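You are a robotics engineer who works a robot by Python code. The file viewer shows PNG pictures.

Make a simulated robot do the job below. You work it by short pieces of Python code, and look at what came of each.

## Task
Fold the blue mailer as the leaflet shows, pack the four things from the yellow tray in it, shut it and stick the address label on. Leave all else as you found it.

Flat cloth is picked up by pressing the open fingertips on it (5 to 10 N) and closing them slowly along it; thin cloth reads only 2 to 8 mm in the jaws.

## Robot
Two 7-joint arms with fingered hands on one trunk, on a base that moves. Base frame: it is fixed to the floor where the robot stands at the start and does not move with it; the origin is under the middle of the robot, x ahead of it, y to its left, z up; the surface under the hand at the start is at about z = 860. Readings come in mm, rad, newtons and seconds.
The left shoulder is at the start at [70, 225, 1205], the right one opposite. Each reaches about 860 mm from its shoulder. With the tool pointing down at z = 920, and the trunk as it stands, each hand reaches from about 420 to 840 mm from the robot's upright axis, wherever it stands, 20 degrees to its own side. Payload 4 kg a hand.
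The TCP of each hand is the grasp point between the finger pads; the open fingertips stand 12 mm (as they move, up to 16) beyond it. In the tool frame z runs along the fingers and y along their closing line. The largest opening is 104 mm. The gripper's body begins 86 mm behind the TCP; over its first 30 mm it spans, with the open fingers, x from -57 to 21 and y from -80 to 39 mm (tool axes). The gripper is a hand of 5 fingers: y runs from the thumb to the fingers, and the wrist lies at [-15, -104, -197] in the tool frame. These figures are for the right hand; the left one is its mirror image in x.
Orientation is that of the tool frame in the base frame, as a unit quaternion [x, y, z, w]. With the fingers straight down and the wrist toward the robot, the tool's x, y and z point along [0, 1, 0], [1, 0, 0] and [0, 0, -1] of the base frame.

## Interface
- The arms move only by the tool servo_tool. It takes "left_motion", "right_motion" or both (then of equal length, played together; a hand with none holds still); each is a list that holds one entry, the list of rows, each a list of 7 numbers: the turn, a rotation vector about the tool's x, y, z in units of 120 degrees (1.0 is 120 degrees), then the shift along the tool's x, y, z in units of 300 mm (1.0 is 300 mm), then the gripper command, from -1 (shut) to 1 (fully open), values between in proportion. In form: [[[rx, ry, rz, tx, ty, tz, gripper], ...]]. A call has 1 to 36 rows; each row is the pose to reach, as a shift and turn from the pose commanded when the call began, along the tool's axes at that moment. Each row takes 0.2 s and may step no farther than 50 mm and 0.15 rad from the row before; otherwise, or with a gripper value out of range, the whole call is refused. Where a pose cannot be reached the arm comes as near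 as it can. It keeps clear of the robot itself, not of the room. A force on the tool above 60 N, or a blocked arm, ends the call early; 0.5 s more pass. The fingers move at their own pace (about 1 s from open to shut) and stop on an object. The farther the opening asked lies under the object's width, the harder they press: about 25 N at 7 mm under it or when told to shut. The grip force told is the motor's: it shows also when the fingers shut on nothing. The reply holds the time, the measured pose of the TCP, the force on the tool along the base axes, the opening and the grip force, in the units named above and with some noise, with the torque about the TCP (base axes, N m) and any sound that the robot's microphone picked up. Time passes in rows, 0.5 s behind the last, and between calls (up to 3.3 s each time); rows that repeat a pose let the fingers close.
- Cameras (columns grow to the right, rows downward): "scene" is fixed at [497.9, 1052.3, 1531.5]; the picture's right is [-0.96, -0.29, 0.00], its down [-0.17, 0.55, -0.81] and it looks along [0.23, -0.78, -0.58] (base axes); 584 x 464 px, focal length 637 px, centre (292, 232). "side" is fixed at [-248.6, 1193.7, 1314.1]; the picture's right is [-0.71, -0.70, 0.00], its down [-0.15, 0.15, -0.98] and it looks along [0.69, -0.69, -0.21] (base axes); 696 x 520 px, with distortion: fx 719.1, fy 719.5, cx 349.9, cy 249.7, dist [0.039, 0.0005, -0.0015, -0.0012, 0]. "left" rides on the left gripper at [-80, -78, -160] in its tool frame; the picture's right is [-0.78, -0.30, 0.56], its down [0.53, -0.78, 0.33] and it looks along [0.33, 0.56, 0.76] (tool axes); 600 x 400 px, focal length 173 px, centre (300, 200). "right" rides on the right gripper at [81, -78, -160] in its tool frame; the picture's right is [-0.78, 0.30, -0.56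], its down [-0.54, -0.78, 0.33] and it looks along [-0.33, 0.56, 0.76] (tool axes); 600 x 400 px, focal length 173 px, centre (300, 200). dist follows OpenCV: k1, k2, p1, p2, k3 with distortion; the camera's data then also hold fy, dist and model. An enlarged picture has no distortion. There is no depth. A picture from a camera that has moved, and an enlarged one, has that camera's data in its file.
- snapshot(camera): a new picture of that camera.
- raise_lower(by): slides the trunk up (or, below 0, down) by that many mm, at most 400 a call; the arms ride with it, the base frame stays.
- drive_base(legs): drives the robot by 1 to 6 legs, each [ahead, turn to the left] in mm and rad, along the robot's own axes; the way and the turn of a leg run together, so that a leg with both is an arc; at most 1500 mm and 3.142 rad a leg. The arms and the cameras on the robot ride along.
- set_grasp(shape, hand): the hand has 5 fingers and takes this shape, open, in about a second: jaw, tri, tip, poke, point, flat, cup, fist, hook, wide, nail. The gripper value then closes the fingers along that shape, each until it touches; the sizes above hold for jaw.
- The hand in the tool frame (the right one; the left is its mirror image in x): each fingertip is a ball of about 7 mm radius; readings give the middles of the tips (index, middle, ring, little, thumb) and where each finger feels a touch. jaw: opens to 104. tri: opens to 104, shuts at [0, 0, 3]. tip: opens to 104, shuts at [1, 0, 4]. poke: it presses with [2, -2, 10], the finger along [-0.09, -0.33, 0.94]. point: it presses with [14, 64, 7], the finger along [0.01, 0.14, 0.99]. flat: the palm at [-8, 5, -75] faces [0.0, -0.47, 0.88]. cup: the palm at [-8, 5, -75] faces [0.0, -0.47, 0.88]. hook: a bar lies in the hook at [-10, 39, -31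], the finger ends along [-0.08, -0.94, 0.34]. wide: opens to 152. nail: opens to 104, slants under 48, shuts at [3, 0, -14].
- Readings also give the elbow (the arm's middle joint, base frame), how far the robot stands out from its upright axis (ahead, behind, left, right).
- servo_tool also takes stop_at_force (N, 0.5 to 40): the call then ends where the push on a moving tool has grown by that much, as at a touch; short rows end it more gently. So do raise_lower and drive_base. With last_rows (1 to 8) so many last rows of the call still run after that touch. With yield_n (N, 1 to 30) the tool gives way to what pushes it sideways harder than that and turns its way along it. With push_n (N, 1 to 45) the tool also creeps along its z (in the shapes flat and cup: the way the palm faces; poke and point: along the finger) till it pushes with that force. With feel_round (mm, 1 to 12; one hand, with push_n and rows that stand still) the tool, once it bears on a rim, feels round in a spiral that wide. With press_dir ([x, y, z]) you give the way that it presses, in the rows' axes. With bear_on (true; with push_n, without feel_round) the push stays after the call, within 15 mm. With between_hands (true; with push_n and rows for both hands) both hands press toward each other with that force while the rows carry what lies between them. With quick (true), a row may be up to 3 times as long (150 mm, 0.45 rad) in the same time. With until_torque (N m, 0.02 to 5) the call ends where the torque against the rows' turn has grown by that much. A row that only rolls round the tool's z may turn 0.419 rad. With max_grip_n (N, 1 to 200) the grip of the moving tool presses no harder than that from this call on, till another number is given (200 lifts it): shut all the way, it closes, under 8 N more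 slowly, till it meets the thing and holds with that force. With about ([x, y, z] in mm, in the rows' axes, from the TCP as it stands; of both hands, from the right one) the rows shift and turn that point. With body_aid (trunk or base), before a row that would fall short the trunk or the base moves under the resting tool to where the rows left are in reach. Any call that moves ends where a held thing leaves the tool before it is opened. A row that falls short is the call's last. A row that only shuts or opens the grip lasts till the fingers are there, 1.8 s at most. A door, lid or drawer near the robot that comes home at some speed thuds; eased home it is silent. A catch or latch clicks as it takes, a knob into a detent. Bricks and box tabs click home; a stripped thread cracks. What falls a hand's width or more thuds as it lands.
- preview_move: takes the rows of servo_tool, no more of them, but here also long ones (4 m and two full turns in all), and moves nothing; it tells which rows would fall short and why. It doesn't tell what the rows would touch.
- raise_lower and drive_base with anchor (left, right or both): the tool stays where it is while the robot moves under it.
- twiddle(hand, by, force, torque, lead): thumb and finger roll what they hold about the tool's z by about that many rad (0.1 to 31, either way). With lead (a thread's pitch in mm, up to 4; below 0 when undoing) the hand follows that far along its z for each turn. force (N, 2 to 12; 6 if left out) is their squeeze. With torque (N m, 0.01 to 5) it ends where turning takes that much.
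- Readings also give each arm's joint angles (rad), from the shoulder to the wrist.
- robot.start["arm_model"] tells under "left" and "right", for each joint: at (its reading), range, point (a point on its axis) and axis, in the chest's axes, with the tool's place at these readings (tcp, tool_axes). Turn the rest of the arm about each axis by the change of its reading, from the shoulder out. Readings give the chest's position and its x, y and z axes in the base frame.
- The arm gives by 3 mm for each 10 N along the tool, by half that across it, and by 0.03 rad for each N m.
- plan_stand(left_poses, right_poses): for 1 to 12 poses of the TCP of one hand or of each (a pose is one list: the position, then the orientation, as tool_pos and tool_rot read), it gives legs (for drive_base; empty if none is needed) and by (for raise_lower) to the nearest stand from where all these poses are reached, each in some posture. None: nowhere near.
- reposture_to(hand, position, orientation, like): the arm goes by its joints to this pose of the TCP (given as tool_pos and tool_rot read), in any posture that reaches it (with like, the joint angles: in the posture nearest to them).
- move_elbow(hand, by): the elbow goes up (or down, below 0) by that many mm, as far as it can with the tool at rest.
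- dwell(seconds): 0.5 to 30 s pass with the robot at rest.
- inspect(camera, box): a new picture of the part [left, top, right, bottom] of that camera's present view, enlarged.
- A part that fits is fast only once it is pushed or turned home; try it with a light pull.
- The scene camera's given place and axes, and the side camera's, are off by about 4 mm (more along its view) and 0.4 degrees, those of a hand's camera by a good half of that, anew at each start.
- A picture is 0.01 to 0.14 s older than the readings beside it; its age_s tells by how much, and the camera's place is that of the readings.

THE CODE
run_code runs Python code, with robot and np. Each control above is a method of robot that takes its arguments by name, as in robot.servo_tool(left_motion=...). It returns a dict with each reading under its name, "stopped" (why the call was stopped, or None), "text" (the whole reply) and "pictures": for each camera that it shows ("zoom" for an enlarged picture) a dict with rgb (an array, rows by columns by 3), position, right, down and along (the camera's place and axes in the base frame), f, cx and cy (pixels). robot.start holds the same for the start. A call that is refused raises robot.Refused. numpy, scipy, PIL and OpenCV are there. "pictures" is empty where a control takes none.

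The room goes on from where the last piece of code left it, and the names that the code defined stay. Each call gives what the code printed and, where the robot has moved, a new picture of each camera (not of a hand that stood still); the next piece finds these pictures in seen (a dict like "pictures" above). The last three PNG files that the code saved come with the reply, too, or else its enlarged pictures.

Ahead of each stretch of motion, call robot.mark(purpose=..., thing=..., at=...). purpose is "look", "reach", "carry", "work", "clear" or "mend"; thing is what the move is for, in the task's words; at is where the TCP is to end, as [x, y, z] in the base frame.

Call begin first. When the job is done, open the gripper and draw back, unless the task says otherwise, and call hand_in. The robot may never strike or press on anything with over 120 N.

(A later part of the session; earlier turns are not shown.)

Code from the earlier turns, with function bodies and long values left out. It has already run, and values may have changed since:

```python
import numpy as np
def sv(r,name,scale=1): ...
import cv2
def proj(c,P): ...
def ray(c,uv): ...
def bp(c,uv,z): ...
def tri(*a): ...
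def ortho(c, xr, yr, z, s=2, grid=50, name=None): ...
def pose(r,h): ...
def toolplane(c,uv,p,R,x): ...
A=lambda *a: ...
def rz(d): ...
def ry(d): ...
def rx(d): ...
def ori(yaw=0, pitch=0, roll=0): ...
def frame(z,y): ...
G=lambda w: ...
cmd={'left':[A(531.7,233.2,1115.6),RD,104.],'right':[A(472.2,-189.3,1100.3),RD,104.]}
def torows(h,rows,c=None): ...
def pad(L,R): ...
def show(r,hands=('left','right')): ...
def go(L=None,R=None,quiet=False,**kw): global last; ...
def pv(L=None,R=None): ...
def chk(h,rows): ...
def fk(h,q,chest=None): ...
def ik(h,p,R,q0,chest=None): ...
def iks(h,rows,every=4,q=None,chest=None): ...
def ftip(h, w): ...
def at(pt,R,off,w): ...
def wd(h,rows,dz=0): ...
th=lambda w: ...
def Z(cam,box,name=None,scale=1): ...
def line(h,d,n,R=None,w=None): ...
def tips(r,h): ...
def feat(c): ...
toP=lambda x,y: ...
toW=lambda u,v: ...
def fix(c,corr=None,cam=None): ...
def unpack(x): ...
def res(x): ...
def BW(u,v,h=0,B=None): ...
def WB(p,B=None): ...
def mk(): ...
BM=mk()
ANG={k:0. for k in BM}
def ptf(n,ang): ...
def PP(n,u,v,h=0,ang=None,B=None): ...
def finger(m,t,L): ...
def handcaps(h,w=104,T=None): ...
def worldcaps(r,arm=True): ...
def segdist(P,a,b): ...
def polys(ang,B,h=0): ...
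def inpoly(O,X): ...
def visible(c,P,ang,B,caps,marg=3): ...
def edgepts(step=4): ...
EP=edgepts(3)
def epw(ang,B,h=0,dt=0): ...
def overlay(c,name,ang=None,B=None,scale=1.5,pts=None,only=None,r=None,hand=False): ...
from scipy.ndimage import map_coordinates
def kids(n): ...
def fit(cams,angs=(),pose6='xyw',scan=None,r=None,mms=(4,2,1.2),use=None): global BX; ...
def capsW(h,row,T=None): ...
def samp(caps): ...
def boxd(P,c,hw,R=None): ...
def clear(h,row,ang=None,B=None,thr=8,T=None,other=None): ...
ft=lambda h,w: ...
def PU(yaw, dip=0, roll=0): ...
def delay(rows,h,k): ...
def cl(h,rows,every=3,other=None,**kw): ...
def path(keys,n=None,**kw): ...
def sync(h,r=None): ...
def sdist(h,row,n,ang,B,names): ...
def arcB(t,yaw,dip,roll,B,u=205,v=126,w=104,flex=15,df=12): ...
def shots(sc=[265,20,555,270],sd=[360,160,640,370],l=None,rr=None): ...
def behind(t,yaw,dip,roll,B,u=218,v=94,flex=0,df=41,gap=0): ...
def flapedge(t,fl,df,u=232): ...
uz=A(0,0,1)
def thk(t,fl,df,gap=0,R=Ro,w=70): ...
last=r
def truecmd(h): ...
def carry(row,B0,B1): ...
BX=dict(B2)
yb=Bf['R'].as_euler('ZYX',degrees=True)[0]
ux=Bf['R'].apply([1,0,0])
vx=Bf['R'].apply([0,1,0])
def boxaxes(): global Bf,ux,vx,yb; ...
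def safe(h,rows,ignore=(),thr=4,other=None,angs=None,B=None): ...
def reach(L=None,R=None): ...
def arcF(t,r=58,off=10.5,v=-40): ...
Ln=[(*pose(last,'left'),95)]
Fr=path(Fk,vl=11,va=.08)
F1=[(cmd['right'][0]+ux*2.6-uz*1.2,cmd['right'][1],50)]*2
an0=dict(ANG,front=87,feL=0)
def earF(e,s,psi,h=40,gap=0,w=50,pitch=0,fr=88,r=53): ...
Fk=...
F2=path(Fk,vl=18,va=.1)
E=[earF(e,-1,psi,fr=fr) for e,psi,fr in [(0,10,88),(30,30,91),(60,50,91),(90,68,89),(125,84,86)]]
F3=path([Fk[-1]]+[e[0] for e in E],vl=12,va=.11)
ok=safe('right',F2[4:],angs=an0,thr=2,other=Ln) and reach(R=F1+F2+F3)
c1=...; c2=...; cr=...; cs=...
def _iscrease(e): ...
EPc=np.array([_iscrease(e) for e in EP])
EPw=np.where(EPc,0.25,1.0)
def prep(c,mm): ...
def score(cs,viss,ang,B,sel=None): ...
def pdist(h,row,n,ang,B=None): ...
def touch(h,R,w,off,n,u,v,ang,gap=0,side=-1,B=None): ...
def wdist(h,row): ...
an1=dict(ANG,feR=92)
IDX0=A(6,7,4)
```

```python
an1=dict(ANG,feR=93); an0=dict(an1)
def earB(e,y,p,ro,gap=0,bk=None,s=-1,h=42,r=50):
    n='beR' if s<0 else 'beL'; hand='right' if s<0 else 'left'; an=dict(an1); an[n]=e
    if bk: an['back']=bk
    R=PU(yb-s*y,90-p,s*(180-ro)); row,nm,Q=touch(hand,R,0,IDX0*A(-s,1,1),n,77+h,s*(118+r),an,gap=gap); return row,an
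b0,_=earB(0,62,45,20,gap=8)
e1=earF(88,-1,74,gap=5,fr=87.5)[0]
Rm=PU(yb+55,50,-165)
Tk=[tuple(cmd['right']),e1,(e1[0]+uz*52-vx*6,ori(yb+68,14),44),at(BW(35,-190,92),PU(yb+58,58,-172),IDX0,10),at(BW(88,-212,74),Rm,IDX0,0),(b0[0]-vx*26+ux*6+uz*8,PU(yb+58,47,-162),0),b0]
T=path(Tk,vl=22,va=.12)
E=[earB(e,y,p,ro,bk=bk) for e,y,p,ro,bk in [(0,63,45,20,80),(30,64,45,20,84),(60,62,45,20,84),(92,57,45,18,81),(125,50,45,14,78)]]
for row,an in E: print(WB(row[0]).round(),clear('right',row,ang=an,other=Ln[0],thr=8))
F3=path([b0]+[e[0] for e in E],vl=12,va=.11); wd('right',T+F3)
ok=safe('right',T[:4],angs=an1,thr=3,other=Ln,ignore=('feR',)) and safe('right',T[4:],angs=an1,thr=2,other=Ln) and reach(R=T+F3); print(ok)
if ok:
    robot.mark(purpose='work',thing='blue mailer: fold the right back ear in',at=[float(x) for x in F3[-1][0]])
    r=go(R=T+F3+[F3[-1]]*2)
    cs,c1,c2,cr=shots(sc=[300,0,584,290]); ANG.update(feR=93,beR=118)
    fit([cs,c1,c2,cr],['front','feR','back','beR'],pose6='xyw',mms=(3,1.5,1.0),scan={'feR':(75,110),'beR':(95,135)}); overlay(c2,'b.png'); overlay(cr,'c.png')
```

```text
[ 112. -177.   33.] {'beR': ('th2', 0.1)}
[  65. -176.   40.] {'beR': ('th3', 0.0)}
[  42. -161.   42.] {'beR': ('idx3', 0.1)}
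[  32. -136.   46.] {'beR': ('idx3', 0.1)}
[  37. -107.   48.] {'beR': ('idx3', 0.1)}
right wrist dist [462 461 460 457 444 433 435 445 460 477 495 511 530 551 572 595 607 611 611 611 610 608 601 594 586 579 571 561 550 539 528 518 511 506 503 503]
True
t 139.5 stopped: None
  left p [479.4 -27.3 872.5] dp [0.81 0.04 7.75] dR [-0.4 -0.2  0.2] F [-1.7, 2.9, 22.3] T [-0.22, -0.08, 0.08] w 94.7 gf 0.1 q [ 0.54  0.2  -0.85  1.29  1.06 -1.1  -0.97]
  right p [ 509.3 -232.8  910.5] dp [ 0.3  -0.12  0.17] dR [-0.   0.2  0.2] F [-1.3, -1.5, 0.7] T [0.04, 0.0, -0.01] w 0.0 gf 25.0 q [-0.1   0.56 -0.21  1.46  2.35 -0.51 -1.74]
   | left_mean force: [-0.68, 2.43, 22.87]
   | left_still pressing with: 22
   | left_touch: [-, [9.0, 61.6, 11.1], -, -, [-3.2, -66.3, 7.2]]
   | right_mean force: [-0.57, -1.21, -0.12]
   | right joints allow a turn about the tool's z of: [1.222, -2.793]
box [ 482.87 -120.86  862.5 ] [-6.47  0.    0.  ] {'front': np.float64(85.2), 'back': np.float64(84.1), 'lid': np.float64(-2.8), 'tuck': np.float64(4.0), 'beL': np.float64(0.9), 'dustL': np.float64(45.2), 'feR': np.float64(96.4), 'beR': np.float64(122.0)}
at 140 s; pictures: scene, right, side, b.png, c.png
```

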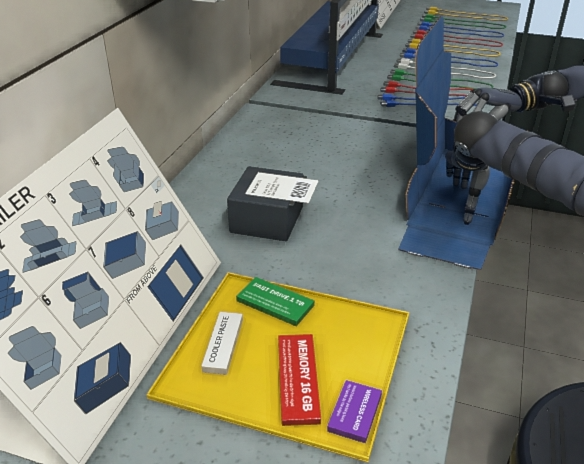

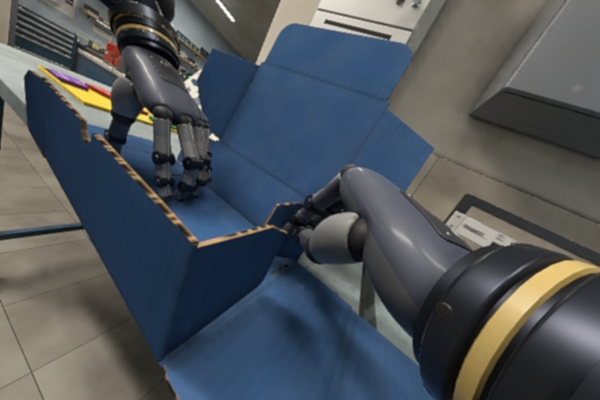

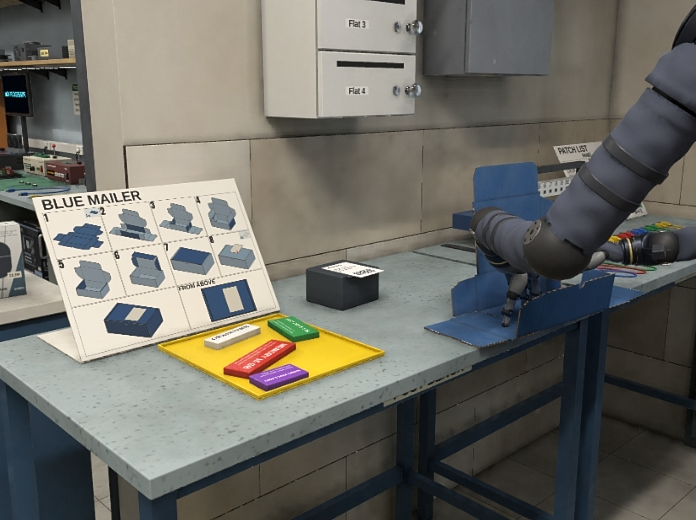

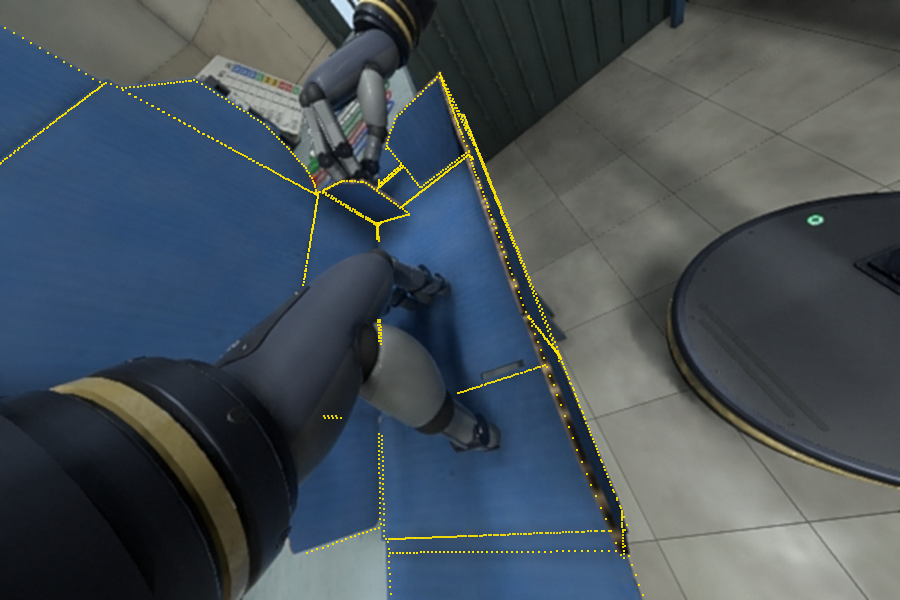

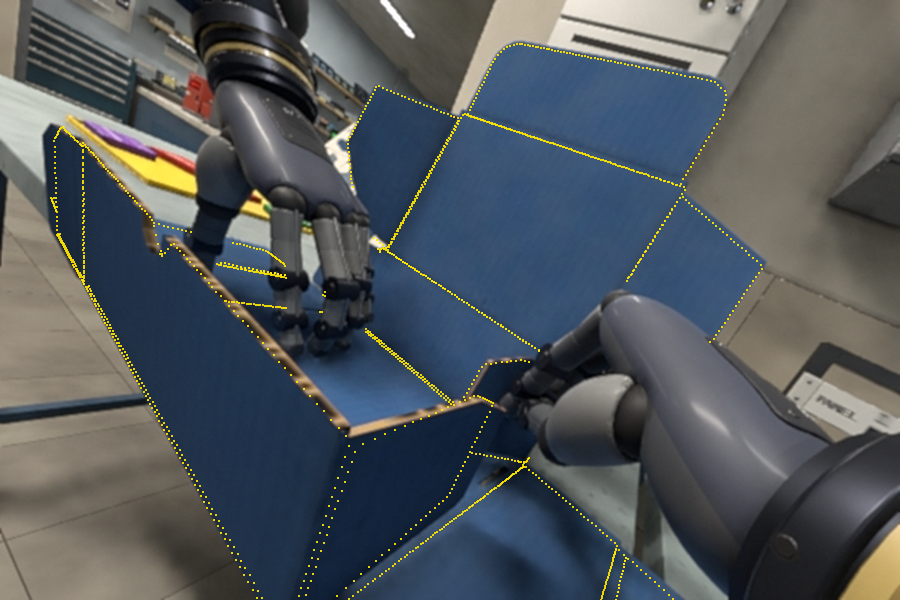

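```python
boxaxes(); an1=dict(ANG,beR=93,back=80,front=86); Ln=[(*pose(last,'left'),95)]
def side1(t,s,u=-52,r=122,gap=0,yaw=14,pitch=64,w=70,fl=4):
    hand='right' if s<0 else 'left'; S='R' if s<0 else 'L'; an=dict(an1); an['out'+S]=t; an['sp'+S]=an['in'+S]=fl*min(1,max(t,0)/20)
    row,nm,Q=touch(hand,ori(yb-s*yaw,pitch),w,ftip(hand,w)[1],'in'+S,u,s*(119.5+r),an,gap=gap); return row,an,nm,Q
def side1(t,s,u=-52,r=122,gap=0,yaw=14,pitch=64,w=70,fl=4):
    hand='right' if s<0 else 'left'; S='R' if s<0 else 'L'; an=dict(an1); an['out'+S]=t; an['sp'+S]=an['in'+S]=fl*min(1,max(t,0)/20); R=ori(yb-s*yaw,pitch)
    for z in np.arange(8,40,0.5):
        row=at(PP('in'+S,u,s*(119.5+r),-z,an),R,ftip(hand,w)[1],w)
        P,rad,N=samp([c for c in capsW(hand,row) if c[0].startswith('th')]); Rm,tt=ptf('in'+S,an); Q=(BX['R'].inv().apply(P-BX['p'])-tt)@Rm; O=np.array(BM['in'+S][3],float)
        d2=np.min([segdist(Q[:,:2],O[i],O[(i+1)%len(O)]) for i in range(len(O))],0); d2[inpoly(O,Q[:,:2])]=0
        d=np.hypot(d2,np.maximum(abs(Q[:,2]+1.5)-1.5,0))-rad
        if d.min()>=gap: break
    return row,an,N[d.argmin()],Q[d.argmin()]
u0=side1(0,-1,gap=7,pitch=66)[0]
rb=earB(88,56,45,14,gap=6)[0]
Tk=[tuple(cmd['right']),rb,at(BW(-20,-205,66),ori(yb+38,48),th(30),30),at(BW(-96,-238,30),ori(yb+20,58),th(70),70),(u0[0]-ux*42+uz*6,ori(yb+14,66),70),u0]
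T=path(Tk,vl=24,va=.12)
E=[side1(t,-1,pitch=p) for t,p in [(0,66),(20,66),(40,66),(60,66),(76,66),(89,66)]]
for row,an,nm,Q in E:
    c=clear('right',row,ang=an,other=Ln[0],thr=10); print(WB(row[0]).round(),nm,Q.round(),c)
F3=path([u0]+[e[0] for e in E],vl=15,va=.11); wd('right',T+F3)
ok=safe('right',T[:5],angs=an1,thr=3,other=Ln,ignore=('beR',)) and safe('right',T[5:],angs=an1,thr=4,other=Ln) and reach(R=T+F3); print(ok)
iks('right',T+F3,every=5)
```

```text
[ -37. -238.   17.] th2 [ -78. -247.  -11.] {'inR': ('th2', 0.2)}
[ -37. -237.   70.] th2 [ -74. -250.  -13.] {'inR': ('th2', 0.2)}
[ -37. -217.  112.] th2 [ -74. -252.  -13.] {'inR': ('th2', 0.1)}
[ -37. -183.  144.] th2 [ -70. -250.  -13.] {'inR': ('th2', 0.3)}
[ -37. -151.  158.] th3 [ -52. -242.  -11.] {'inR': ('th3', 0.2)}
[ -37. -123.  163.] th3 [ -52. -242.  -11.] {'inR': ('th3', 0.2)}
right wrist dist [507 516 525 520 501 481 471 463 461 468 492 528 542 549 554 556 554 548 539 526 513 501 488 474 461 449 437 426 416 407 400 395 392 390 390]
True
0 [-0.11  0.52 -0.14  1.44  2.25 -0.57 -1.69] err 0.0 0.000 elbow [  56. -387. 1080.] wrist [ 349. -379.  976.]
5 [-0.29  0.41  0.26  1.57  2.06 -0.82 -1.68] err 0.0 0.000 elbow [   1. -362. 1074.] wrist [ 292. -441. 1002.]
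10 [-0.39 -0.07  0.67  1.52  2.21 -1.05 -2.14] err 0.0 0.000 elbow [ -43. -214. 1056.] wrist [ 163. -401.  918.]
15 [-0.15 -0.09  0.8   1.17  2.17 -1.21 -2.31] err 0.0 0.000 elbow [  32. -211. 1039.] wrist [ 200. -397.  856.]
20 [-0.24 -0.11  0.75  1.41  2.17 -1.1  -2.18] err 0.0 0.000 elbow [   5. -200. 1044.] wrist [ 200. -397.  903.]
25 [-0.38 -0.11  0.59  1.72  2.21 -0.87 -2.09] err 0.0 0.000 elbow [ -38. -198. 1055.] wrist [ 203. -372.  966.]
30 [-0.48 -0.13  0.39  1.92  2.23 -0.65 -2.14] err 0.0 0.000 elbow [ -68. -191. 1068.] wrist [ 210. -315. 1005.]
34 [-0.51 -0.14  0.29  1.96  2.26 -0.58 -2.22] err 0.0 0.000 elbow [ -75. -185. 1072.] wrist [ 213. -283. 1011.]
at 142 s; pictures: scene, side
```

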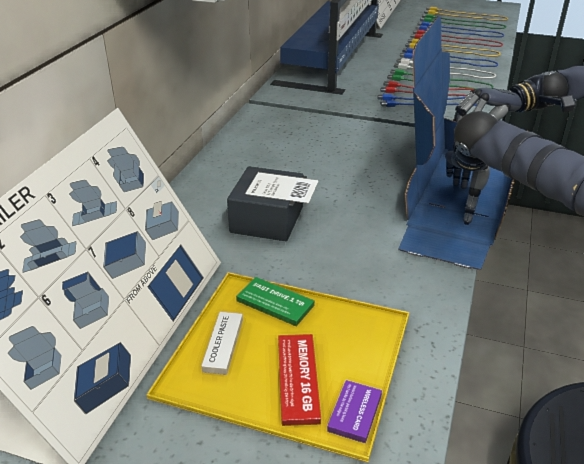

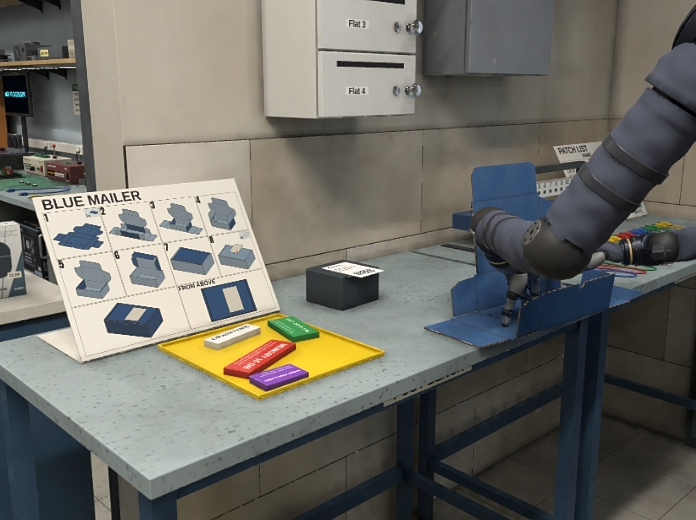

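```python
robot.mark(purpose='work',thing='blue mailer: raise the right side wall',at=[float(x) for x in F3[-1][0]])
r=go(R=T+F3+[F3[-1]]*2)
cs,c1,c2,cr=shots(sc=[300,0,584,290]); ANG.update(beR=92,feR=94,outR=86,spR=5,inR=5,back=80)
fit([cs,c1,c2,cr],['front','feR','back','beR','outR','inR'],pose6='xyw',mms=(3,1.5,1.0),scan={'outR':(70,96),'inR':(-5,30)}); overlay(c2,'b.png'); overlay(cr,'c.png'); overlay(cs,'a.png')
```

```text
t 150.5 stopped: None
  left p [479.5 -27.2 872.5] dp [0.91 0.14 7.75] dR [-0.4 -0.2  0.2] F [-0.4, 2.4, 21.6] T [-0.17, -0.08, 0.07] w 94.7 gf 0.0 q [ 0.54  0.2  -0.85  1.29  1.06 -1.1  -0.96]
  right p [ 432.  -238.7 1026.7] dp [0.05 0.54 0.85] dR [-0.1 -0.1 -0.2] F [0.0, -0.6, -0.1] T [-0.02, -0.01, 0.01] w 72.4 gf 0.0 q [-0.54 -0.02  0.21  1.97  2.49 -0.49 -2.39]
   | left_mean force: [-0.46, 2.31, 22.57]
   | left_still pressing with: 22
   | left_touch: [-, [8.3, 62.3, 10.8], -, -, [-2.9, -65.1, 7.2]]
   | right_mean force: [0.38, -0.61, 0.1]
   | right_touch: [-, -, -, -, [7.5, -43.1, 5.7]]
   | right joints allow a turn about the tool's z of: [0.175, -4.887]
box [ 482.92 -121.57  862.5 ] [-6.49  0.    0.  ] {'front': np.float64(85.1), 'back': np.float64(81.0), 'lid': np.float64(-2.8), 'tuck': np.float64(4.0), 'beL': np.float64(0.9), 'dustL': np.float64(45.2), 'feR': np.float64(92.7), 'beR': np.float64(96.8), 'outR': np.float64(93.8), 'spR': 5, 'inR': np.float64(2.7)}
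at 151 s; pictures: scene, right, side, b.png, c.png, a.png
```

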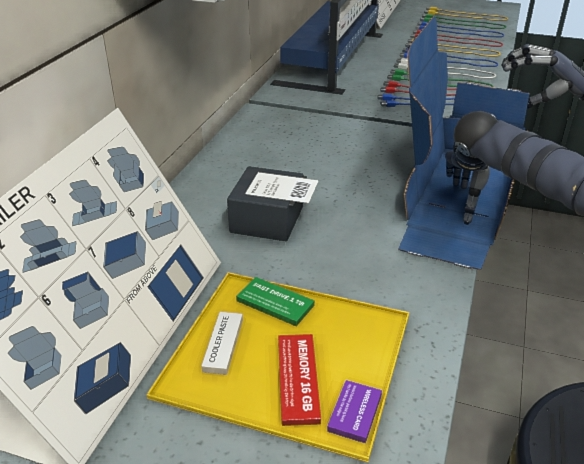

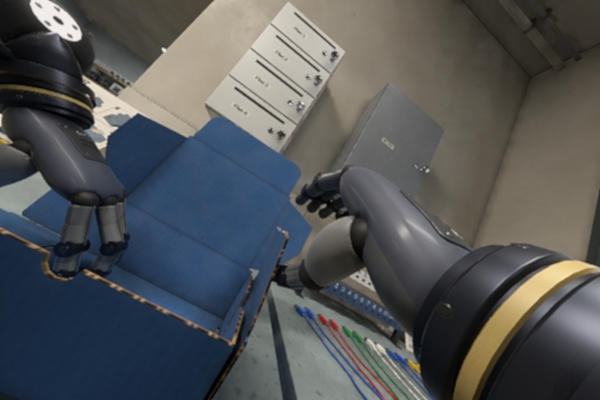

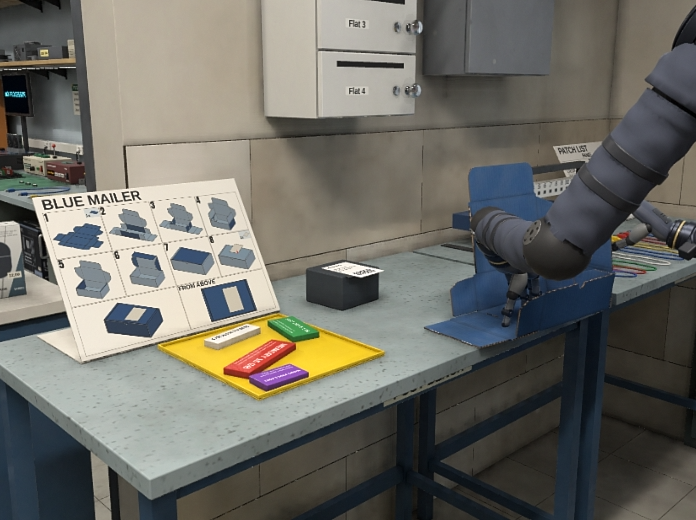

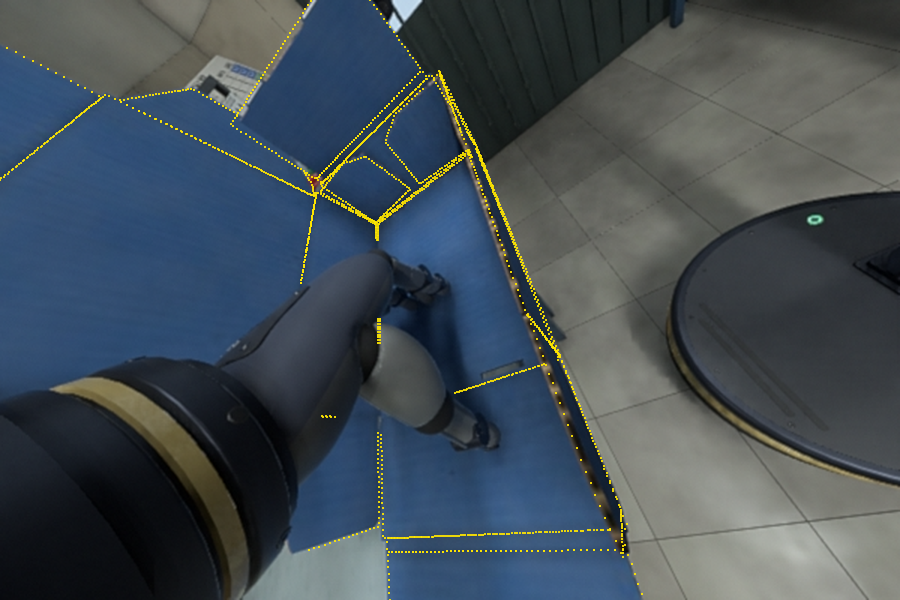

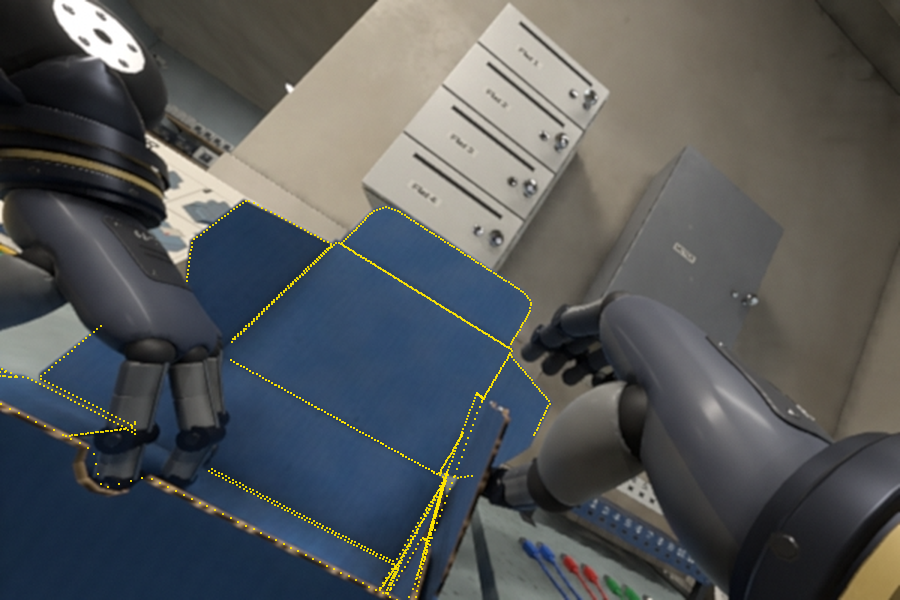

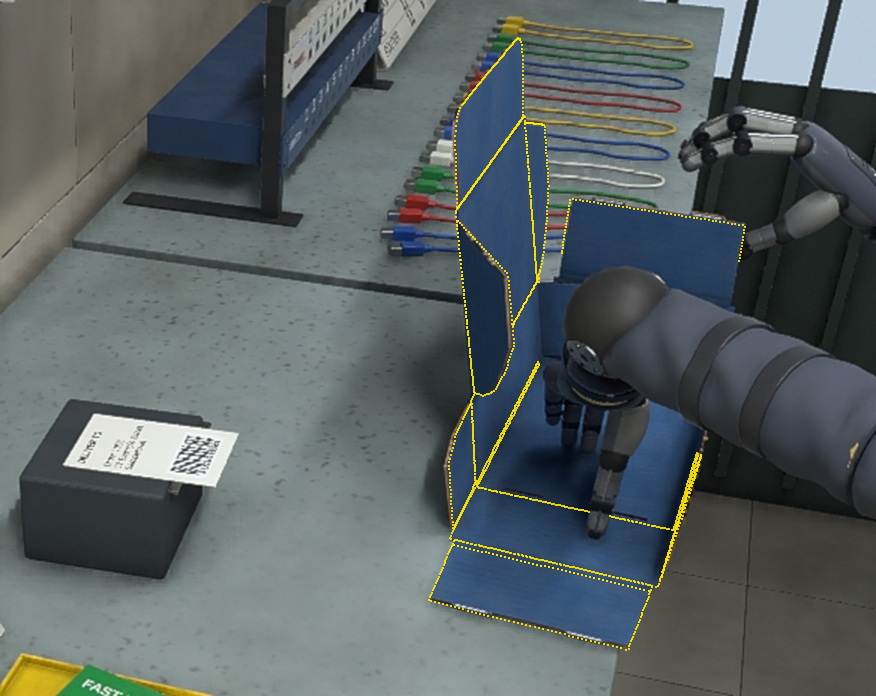

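```python
ANG.update(outR=88,spR=2,inR=2,feR=94,beR=94)
fit([cs,c1,c2,cr],['outR','inR'],pose6='',mms=(2,1.0),scan={'outR':(79,94)})
z=Z('left',[225,0,385,150],'a.png',1.7); z=Z('right',[170,215,330,400],'b.png',1.7); overlay(cr,'c.png'); print(WB(tips(last,'right')[4]))
```

```text
box [ 482.92 -121.57  862.5 ] [-6.49  0.    0.  ] {'front': np.float64(85.1), 'back': np.float64(81.0), 'lid': np.float64(-2.8), 'tuck': np.float64(4.0), 'beL': np.float64(0.9), 'dustL': np.float64(45.2), 'feR': 94, 'beR': 94, 'outR': np.float64(86.7), 'spR': 2, 'inR': np.float64(10.2)}
[ -51.02 -125.2   123.7 ]
at 153 s; pictures: a.png, b.png, c.png
```

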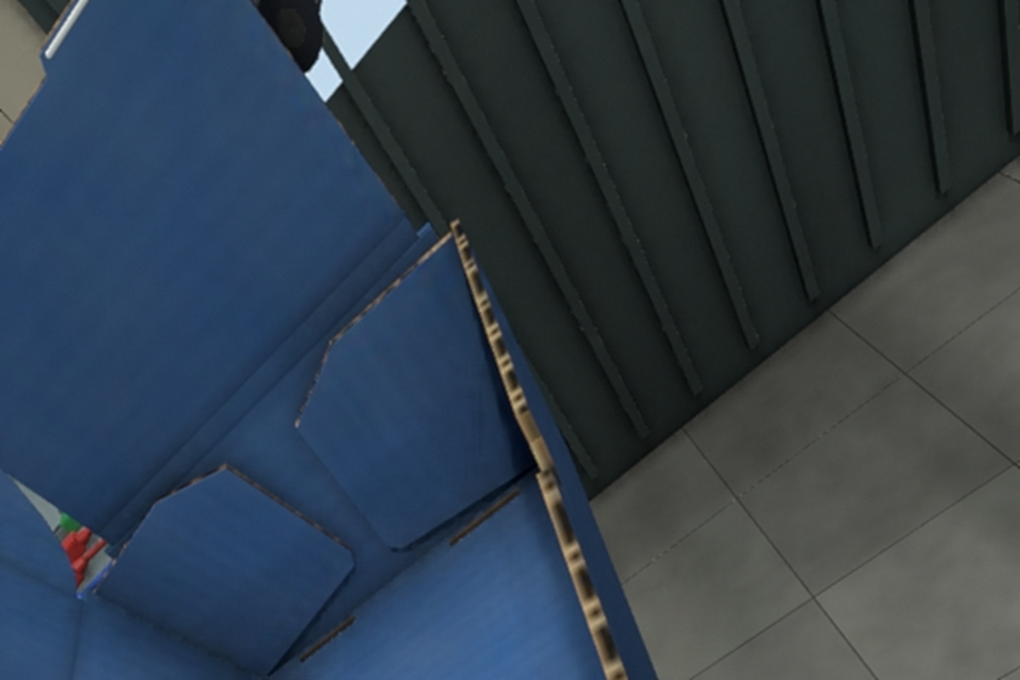

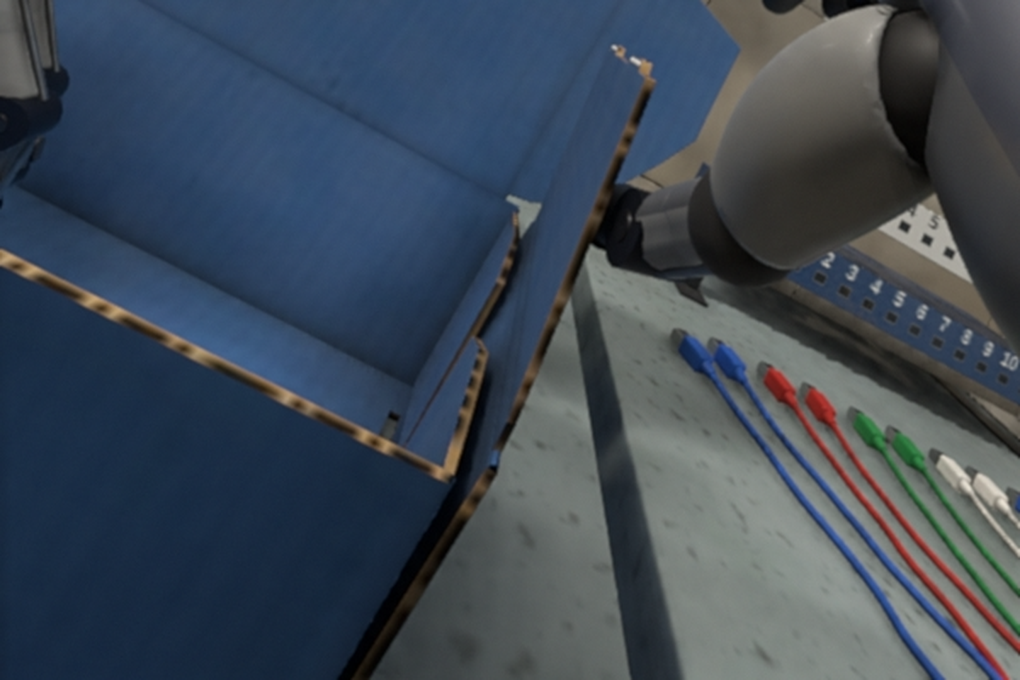

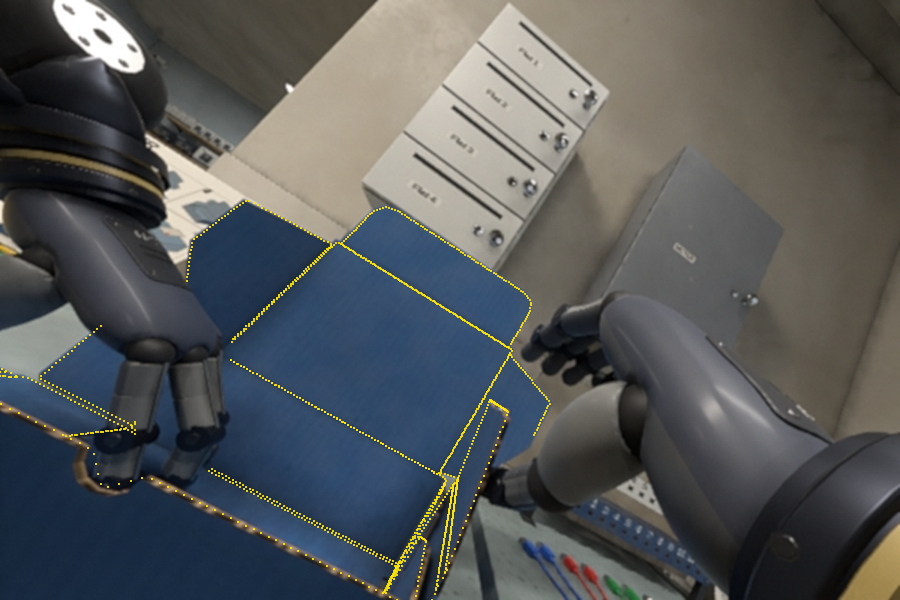

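```python
boxaxes(); an1=dict(ANG,beR=94,feR=94,back=80,front=86,outR=58,spR=1,inR=1)
def pd(h,row,n,ang,pre):
    P,rad,N=samp([c for c in capsW(h,row) if c[0].startswith(pre)]); Rm,tt=ptf(n,ang); Q=(BX['R'].inv().apply(P-BX['p'])-tt)@Rm; O=np.array(BM[n][3],float)
    d2=np.min([segdist(Q[:,:2],O[i],O[(i+1)%len(O)]) for i in range(len(O))],0); d2[inpoly(O,Q[:,:2])]=0
    d=np.hypot(d2,np.maximum(abs(Q[:,2]+1.5)-1.5,0))-rad; i=d.argmin(); return d[i],N[i],Q[i]
def side2(t,phi,yaw,pitch,w,s,gap=0,u=2,sl=48,tgap=0.5):
    hand='right' if s<0 else 'left'; S='R' if s<0 else 'L'; an=dict(an1); an['out'+S]=t; an['sp'+S]=an['in'+S]=phi/2; R=ori(yb-s*yaw,pitch)
    def one(w):
        for z in np.arange(9,50,0.5):
            row=at(PP('in'+S,u,s*(205.5+sl),-z,an),R,ftip(hand,w)[0],w); d,nm,Q=pd(hand,row,'in'+S,an,('idx','mid','ring','lit'))
            if d>=gap: return row,nm,Q
    if w is None:
        for w in np.arange(90,-1,-1.):
            row,nm,Q=one(w)
            if pd(hand,row,'out'+S,an,('th3','th2'))[0]<=tgap: break
    row,nm,Q=one(w); return row,an,nm,Q
S2=[(60,3,68,52,60),(76,8,72,46,60),(90,14,78,40,60),(90,45,84,30,62),(90,78,88,22,66),(90,105,90,14,None),(90,130,90,6,None),(90,155,90,1,None),(90,178,90,0,None)]
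E=[side2(*k,-1) for k in S2]
for k,(row,an,nm,Q) in zip(S2,E):
    print(k[:2],WB(row[0]).round(),row[2],nm,Q.round(),'thumb',WB(row[0]+row[1].apply(ftip('right',row[2])[1])).round(),int(wdist('right',row)),clear('right',row,ang=an,other=Ln[0],thr=6))
s0=side2(56,0,68,52,60,-1,gap=8)[0]
k1=side1(70,-1,pitch=66,fl=2)[0]; k2=side1(54,-1,pitch=66,fl=0,gap=3)[0]
Tk=[tuple(cmd['right']),k1,k2,(k2[0]-vx*44-ux*16-uz*12,ori(yb+24,62),66),(s0[0]-vx*30-ux*22-uz*6,ori(yb+52,55),60),s0]
T=path(Tk,vl=20,va=.11); cl('right',T[4:],every=1,ang=an1,thr=8)
F3=path([s0]+[e[0] for e in E[:6]],vl=13,va=.09); F4=path([e[0] for e in E[5:]],vl=8); wd('right',T+F3); print(reach(R=T+F3+F4))
```

```text
(60, 3) [ -18. -221.   82.] 60 idx2 [ -17. -267.  -12.] thumb [ -26. -241.   50.] 569 {'inR': ('idx2', 0.3)}
(76, 8) [ -17. -184.  106.] 60 idx3 [ -14. -253.  -11.] thumb [ -25. -207.   77.] 530 {'inR': ('idx3', 0.2)}
(90, 14) [ -15. -148.  115.] 60 idx3 [ -15. -254.  -10.] thumb [ -21. -175.   89.] 511 {'inR': ('idx3', 0.1)}
(90, 45) [ -13. -124.  112.] 62 idx3 [ -15. -254.  -10.] thumb [ -16. -157.   90.] 499 {'inR': ('idx3', 0.2)}
(90, 78) [ -10. -109.   93.] 66 mid3 [   2. -253.  -10.] thumb [ -12. -146.   76.] 497 {'inR': ('mid3', 0.2)}
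(90, 105) [ -9. -98.  77.] 52.0 mid3 [   2. -253.  -10.] thumb [  -9. -130.   66.] 493 {'outR': ('th3', -0.1), 'inR': ('mid3', 0.2)}
(90, 130) [  -9. -100.   60.] 46.0 idx3 [ -15. -253.  -10.] thumb [  -9. -130.   54.] 488 {'outR': ('th3', 0.2), 'inR': ('idx3', 0.2)}
(90, 155) [  -9. -106.   45.] 32.0 idx3 [ -15. -253.  -10.] thumb [  -9. -130.   42.] 489 {'feR': ('th3', 6.0), 'outR': ('th3', -0.4), 'inR': ('idx3', 0.0)}
(90, 178) [  -9. -115.   36.] 15.0 idx3 [ -15. -253.  -10.] thumb [  -9. -130.   33.] 494 {'feR': ('idx3', 5.7), 'outR': ('th3', 0.0), 'inR': ('idx3', 0.1)}
  right 0 {'inR': ('th2', -9.6)}
right wrist dist [389 392 397 406 419 433 442 451 464 483 508 533 555 569 578 584 587 587 586 581 574 564 553 542 532 524 518 513 508 502 498 498 497 495 494 493]
True
at 155 s; pictures: scene, right, side
```

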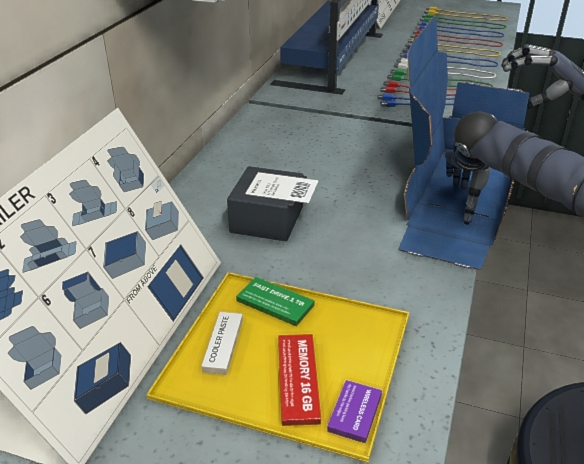

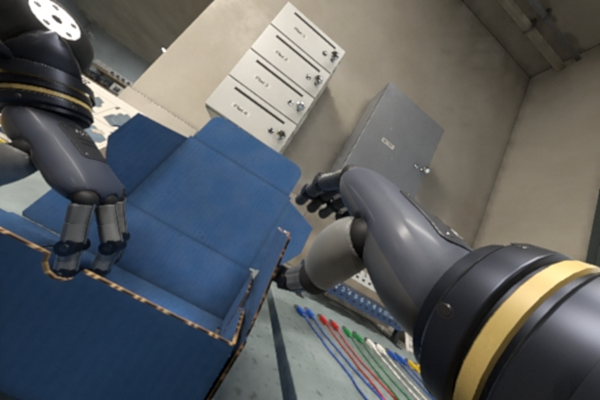

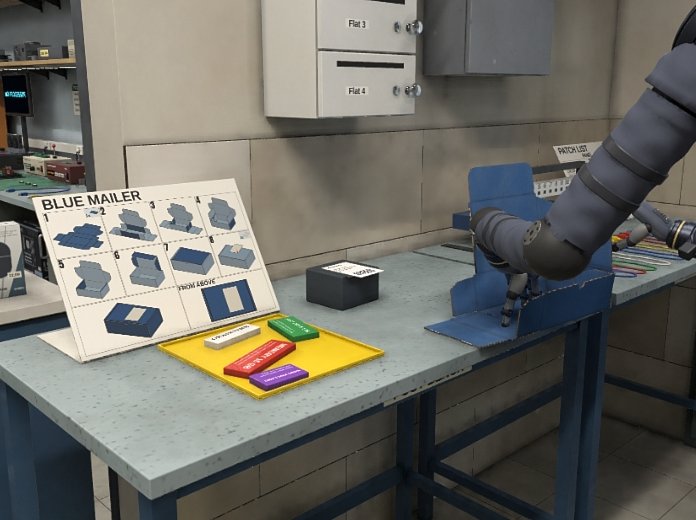

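```python
SL=[55,55,54,52,50,48,46,45,44]
E=[side2(*k,-1,sl=sl) for k,sl in zip(S2,SL)]; s0=side2(56,0,68,52,60,-1,gap=8,sl=55)[0]
Tk=[tuple(cmd['right']),k1,k2,(k2[0]-vx*44-ux*16-uz*12,ori(yb+24,62),66),(s0[0]-vx*30-ux*22-uz*6,ori(yb+52,55),60),s0]
T=path(Tk,vl=20,va=.11); F3=path([s0]+[e[0] for e in E[:6]],vl=13,va=.09)
if safe('right',T[6:],angs=an1,thr=3,other=Ln):
    robot.mark(purpose='work',thing='blue mailer: roll the right side wall over the ears',at=[float(x) for x in F3[-1][0]])
    r=go(R=T+F3+[F3[-1]]*2)
    cs,c1,c2,cr=shots(sc=[300,0,584,290]); ANG.update(outR=90,spR=52,inR=52,back=85,front=87)
    fit([cs,c1,c2,cr],['front','back','outR','spR','inR'],pose6='xyw',mms=(3,1.5,1.0),scan={'inR':(30,70)}); overlay(c2,'b.png')
    z=Z('left',[225,0,385,150],'a.png',1.7); z=Z('right',[190,150,400,340],'c.png',1.7)
```

```text
t 164.4 stopped: None
  left p [479.5 -27.1 872.6] dp [0.91 0.24 7.85] dR [-0.4 -0.2  0.1] F [0.6, 2.0, 22.6] T [-0.17, -0.1, 0.05] w 94.5 gf 0.2 q [ 0.54  0.2  -0.85  1.29  1.06 -1.1  -0.97]
  right p [ 464.5 -219.   940.8] dp [ 1.58 -1.23  1.42] dR [ 0.1 -0.2  0.1] F [0.0, -1.1, 3.1] T [0.1, -0.07, -0.02] w 52.7 gf 0.1 q [ 0.31  0.74 -0.46  1.51  1.67 -1.23 -1.35]
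   | left_mean force: [-0.02, 1.78, 22.04]
   | left_still pressing with: 22
   | left_touch: [-, [8.6, 61.5, 10.8], -, -, [-3.3, -65.2, 6.6]]
   | right_mean force: [-0.48, -0.69, 3.67]
   | right_touch: [-, [-10.4, 31.4, 11.1], -, -, -]
   | right joints allow a turn about the tool's z of: [3.142, -2.269]
box [ 483.07 -121.83  862.5 ] [-6.32  0.    0.  ] {'front': np.float64(85.1), 'back': np.float64(81.7), 'lid': np.float64(-2.8), 'tuck': np.float64(4.0), 'beL': np.float64(0.9), 'dustL': np.float64(45.2), 'feR': 94, 'beR': 94, 'outR': np.float64(91.2), 'spR': np.float64(51.9), 'inR': np.float64(47.8)}
at 167 s; pictures: scene, right, side, b.png, a.png, c.png
```

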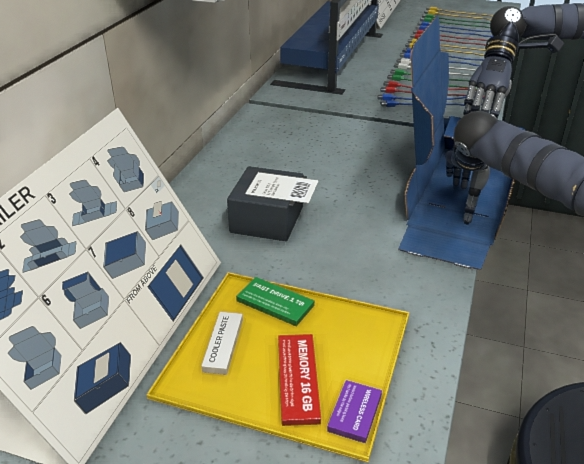

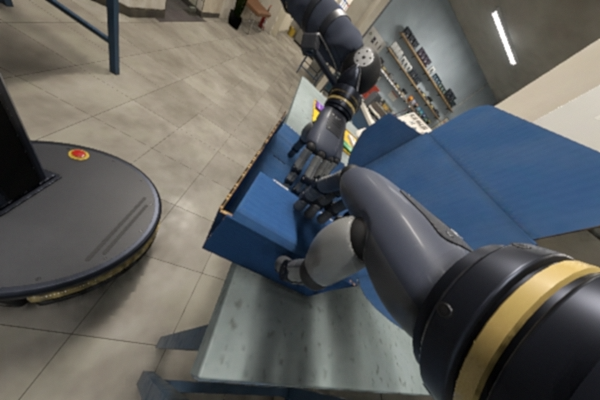

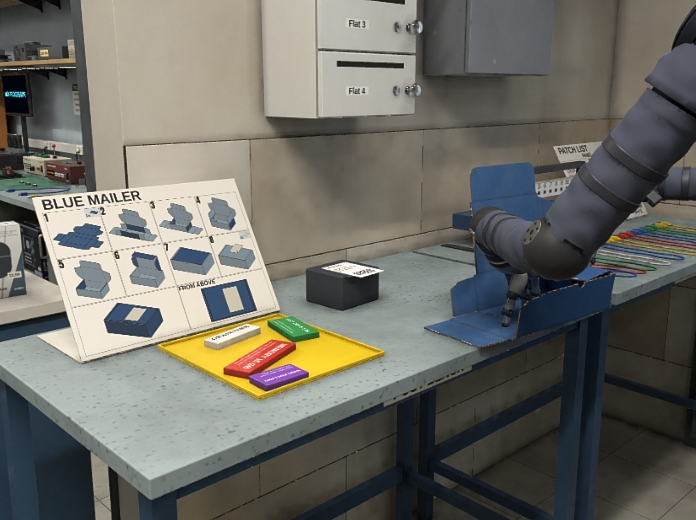

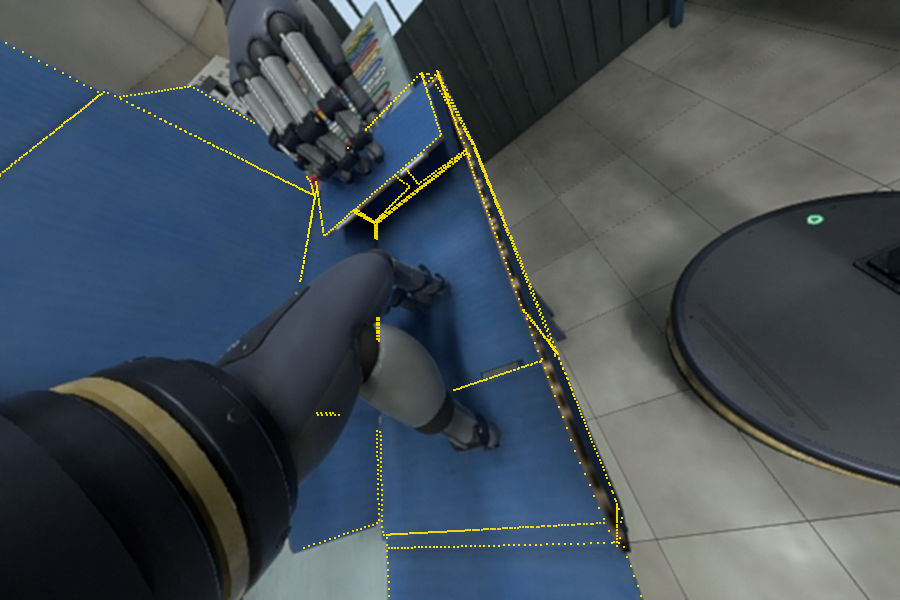

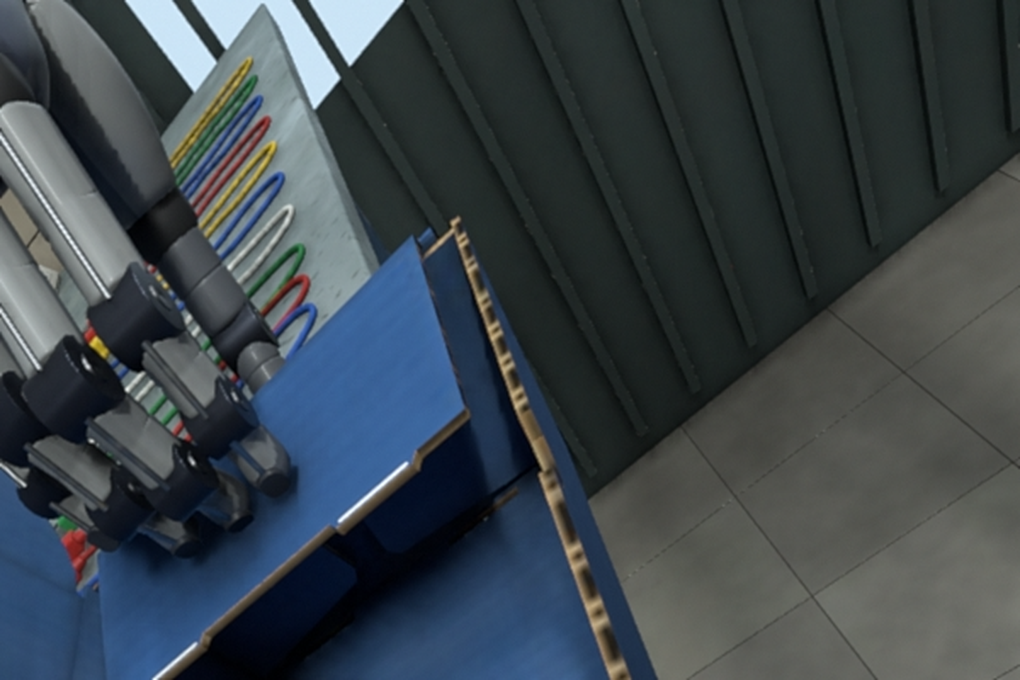

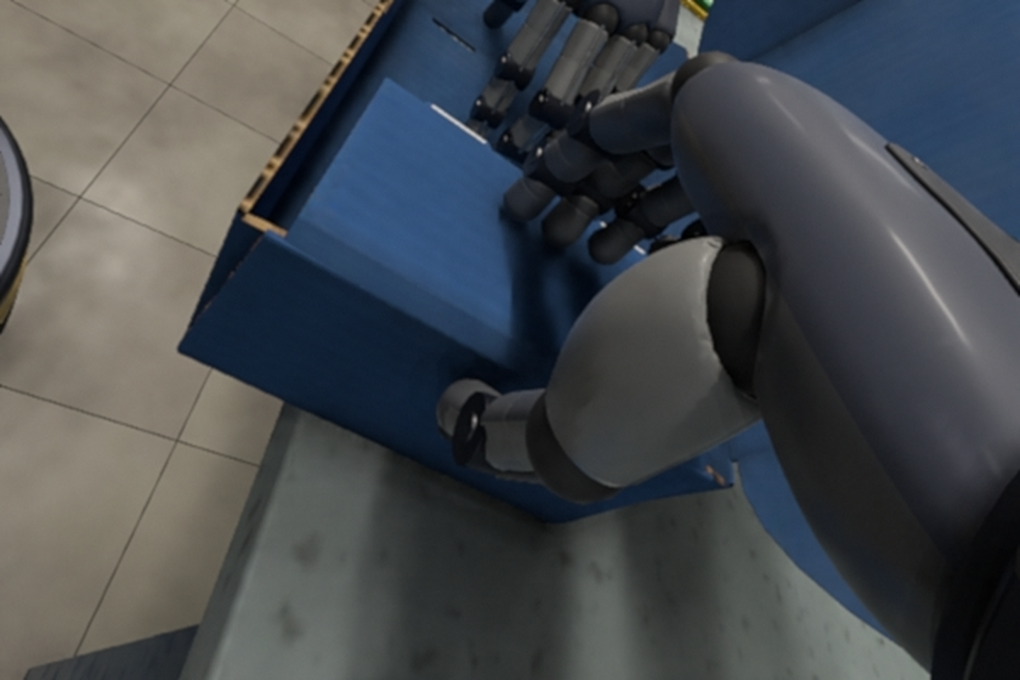

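```python
F4=path([tuple(cmd['right'])]+[e[0] for e in E[6:]],vl=5); e=F4[-1]; F4+=[(e[0],e[1],w) for w in (8,2,0,0,0)]
robot.mark(purpose='work',thing='blue mailer: press the right side wall tabs into their slots',at=[float(x) for x in e[0]])
r=go(R=F4)
cs,c1,c2,cr=shots(sc=[300,0,584,290]); ANG.update(outR=90,spR=90,inR=90,back=86,front=87,feR=90,beR=90)
fit([cs,c1,c2,cr],['front','back','lid'],pose6='xyw',mms=(3,1.5,1.0),scan={'back':(78,93)}); overlay(c2,'b.png')
z=Z('left',[225,20,385,170],'a.png',1.7); z=Z('right',[190,150,400,340],'c.png',1.7)
```

```text
t 170.6 stopped: stopped in row 13 (right hand): the held thing left the tool; the commanded pose is now the measured one
  left p [480.5 -26.1 872.5] dp [1.91 1.24 7.75] dR [-0.4 -0.2 -0. ] F [1.8, 1.6, 22.2] T [-0.03, -0.06, 0.03] w 92.6 gf 0.0 q [ 0.54  0.2  -0.85  1.28  1.06 -1.1  -0.97]
  right p [ 464.8 -225.3  919.3] dp [-0.06  0.25  1.31] dR [0.2 0.  0. ] F [-0.3, 1.9, 4.4] T [0.13, 0.02, 0.02] w 39.6 gf 5.2 q [ 0.37  0.76 -0.57  1.55  1.47 -1.2  -1.23]
   | left_still pressing with: 22
   | left_touch: [-, [7.8, 62.4, 11.4], -, -, [-3.8, -66.1, 7.8]]
   | right_touch: [[5.7, 24.3, 7.2], [-8.7, 26.8, 10.7], -, -, [0.8, -16.3, 3.0]]
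   | right joints allow a turn about the tool's z of: [2.967, -2.443]
   | stopped in row 13 (right hand): the held thing left the tool; the commanded pose is now the measured one
box [ 482.61 -121.94  862.5 ] [-6.43  0.    0.  ] {'front': np.float64(85.0), 'back': np.float64(81.2), 'lid': np.float64(-0.6), 'tuck': np.float64(4.0), 'beL': np.float64(0.9), 'dustL': np.float64(45.2), 'feR': 90, 'beR': 90, 'outR': 90, 'spR': 90, 'inR': 90}
at 174 s; pictures: scene, right, side, b.png, a.png, c.png
```

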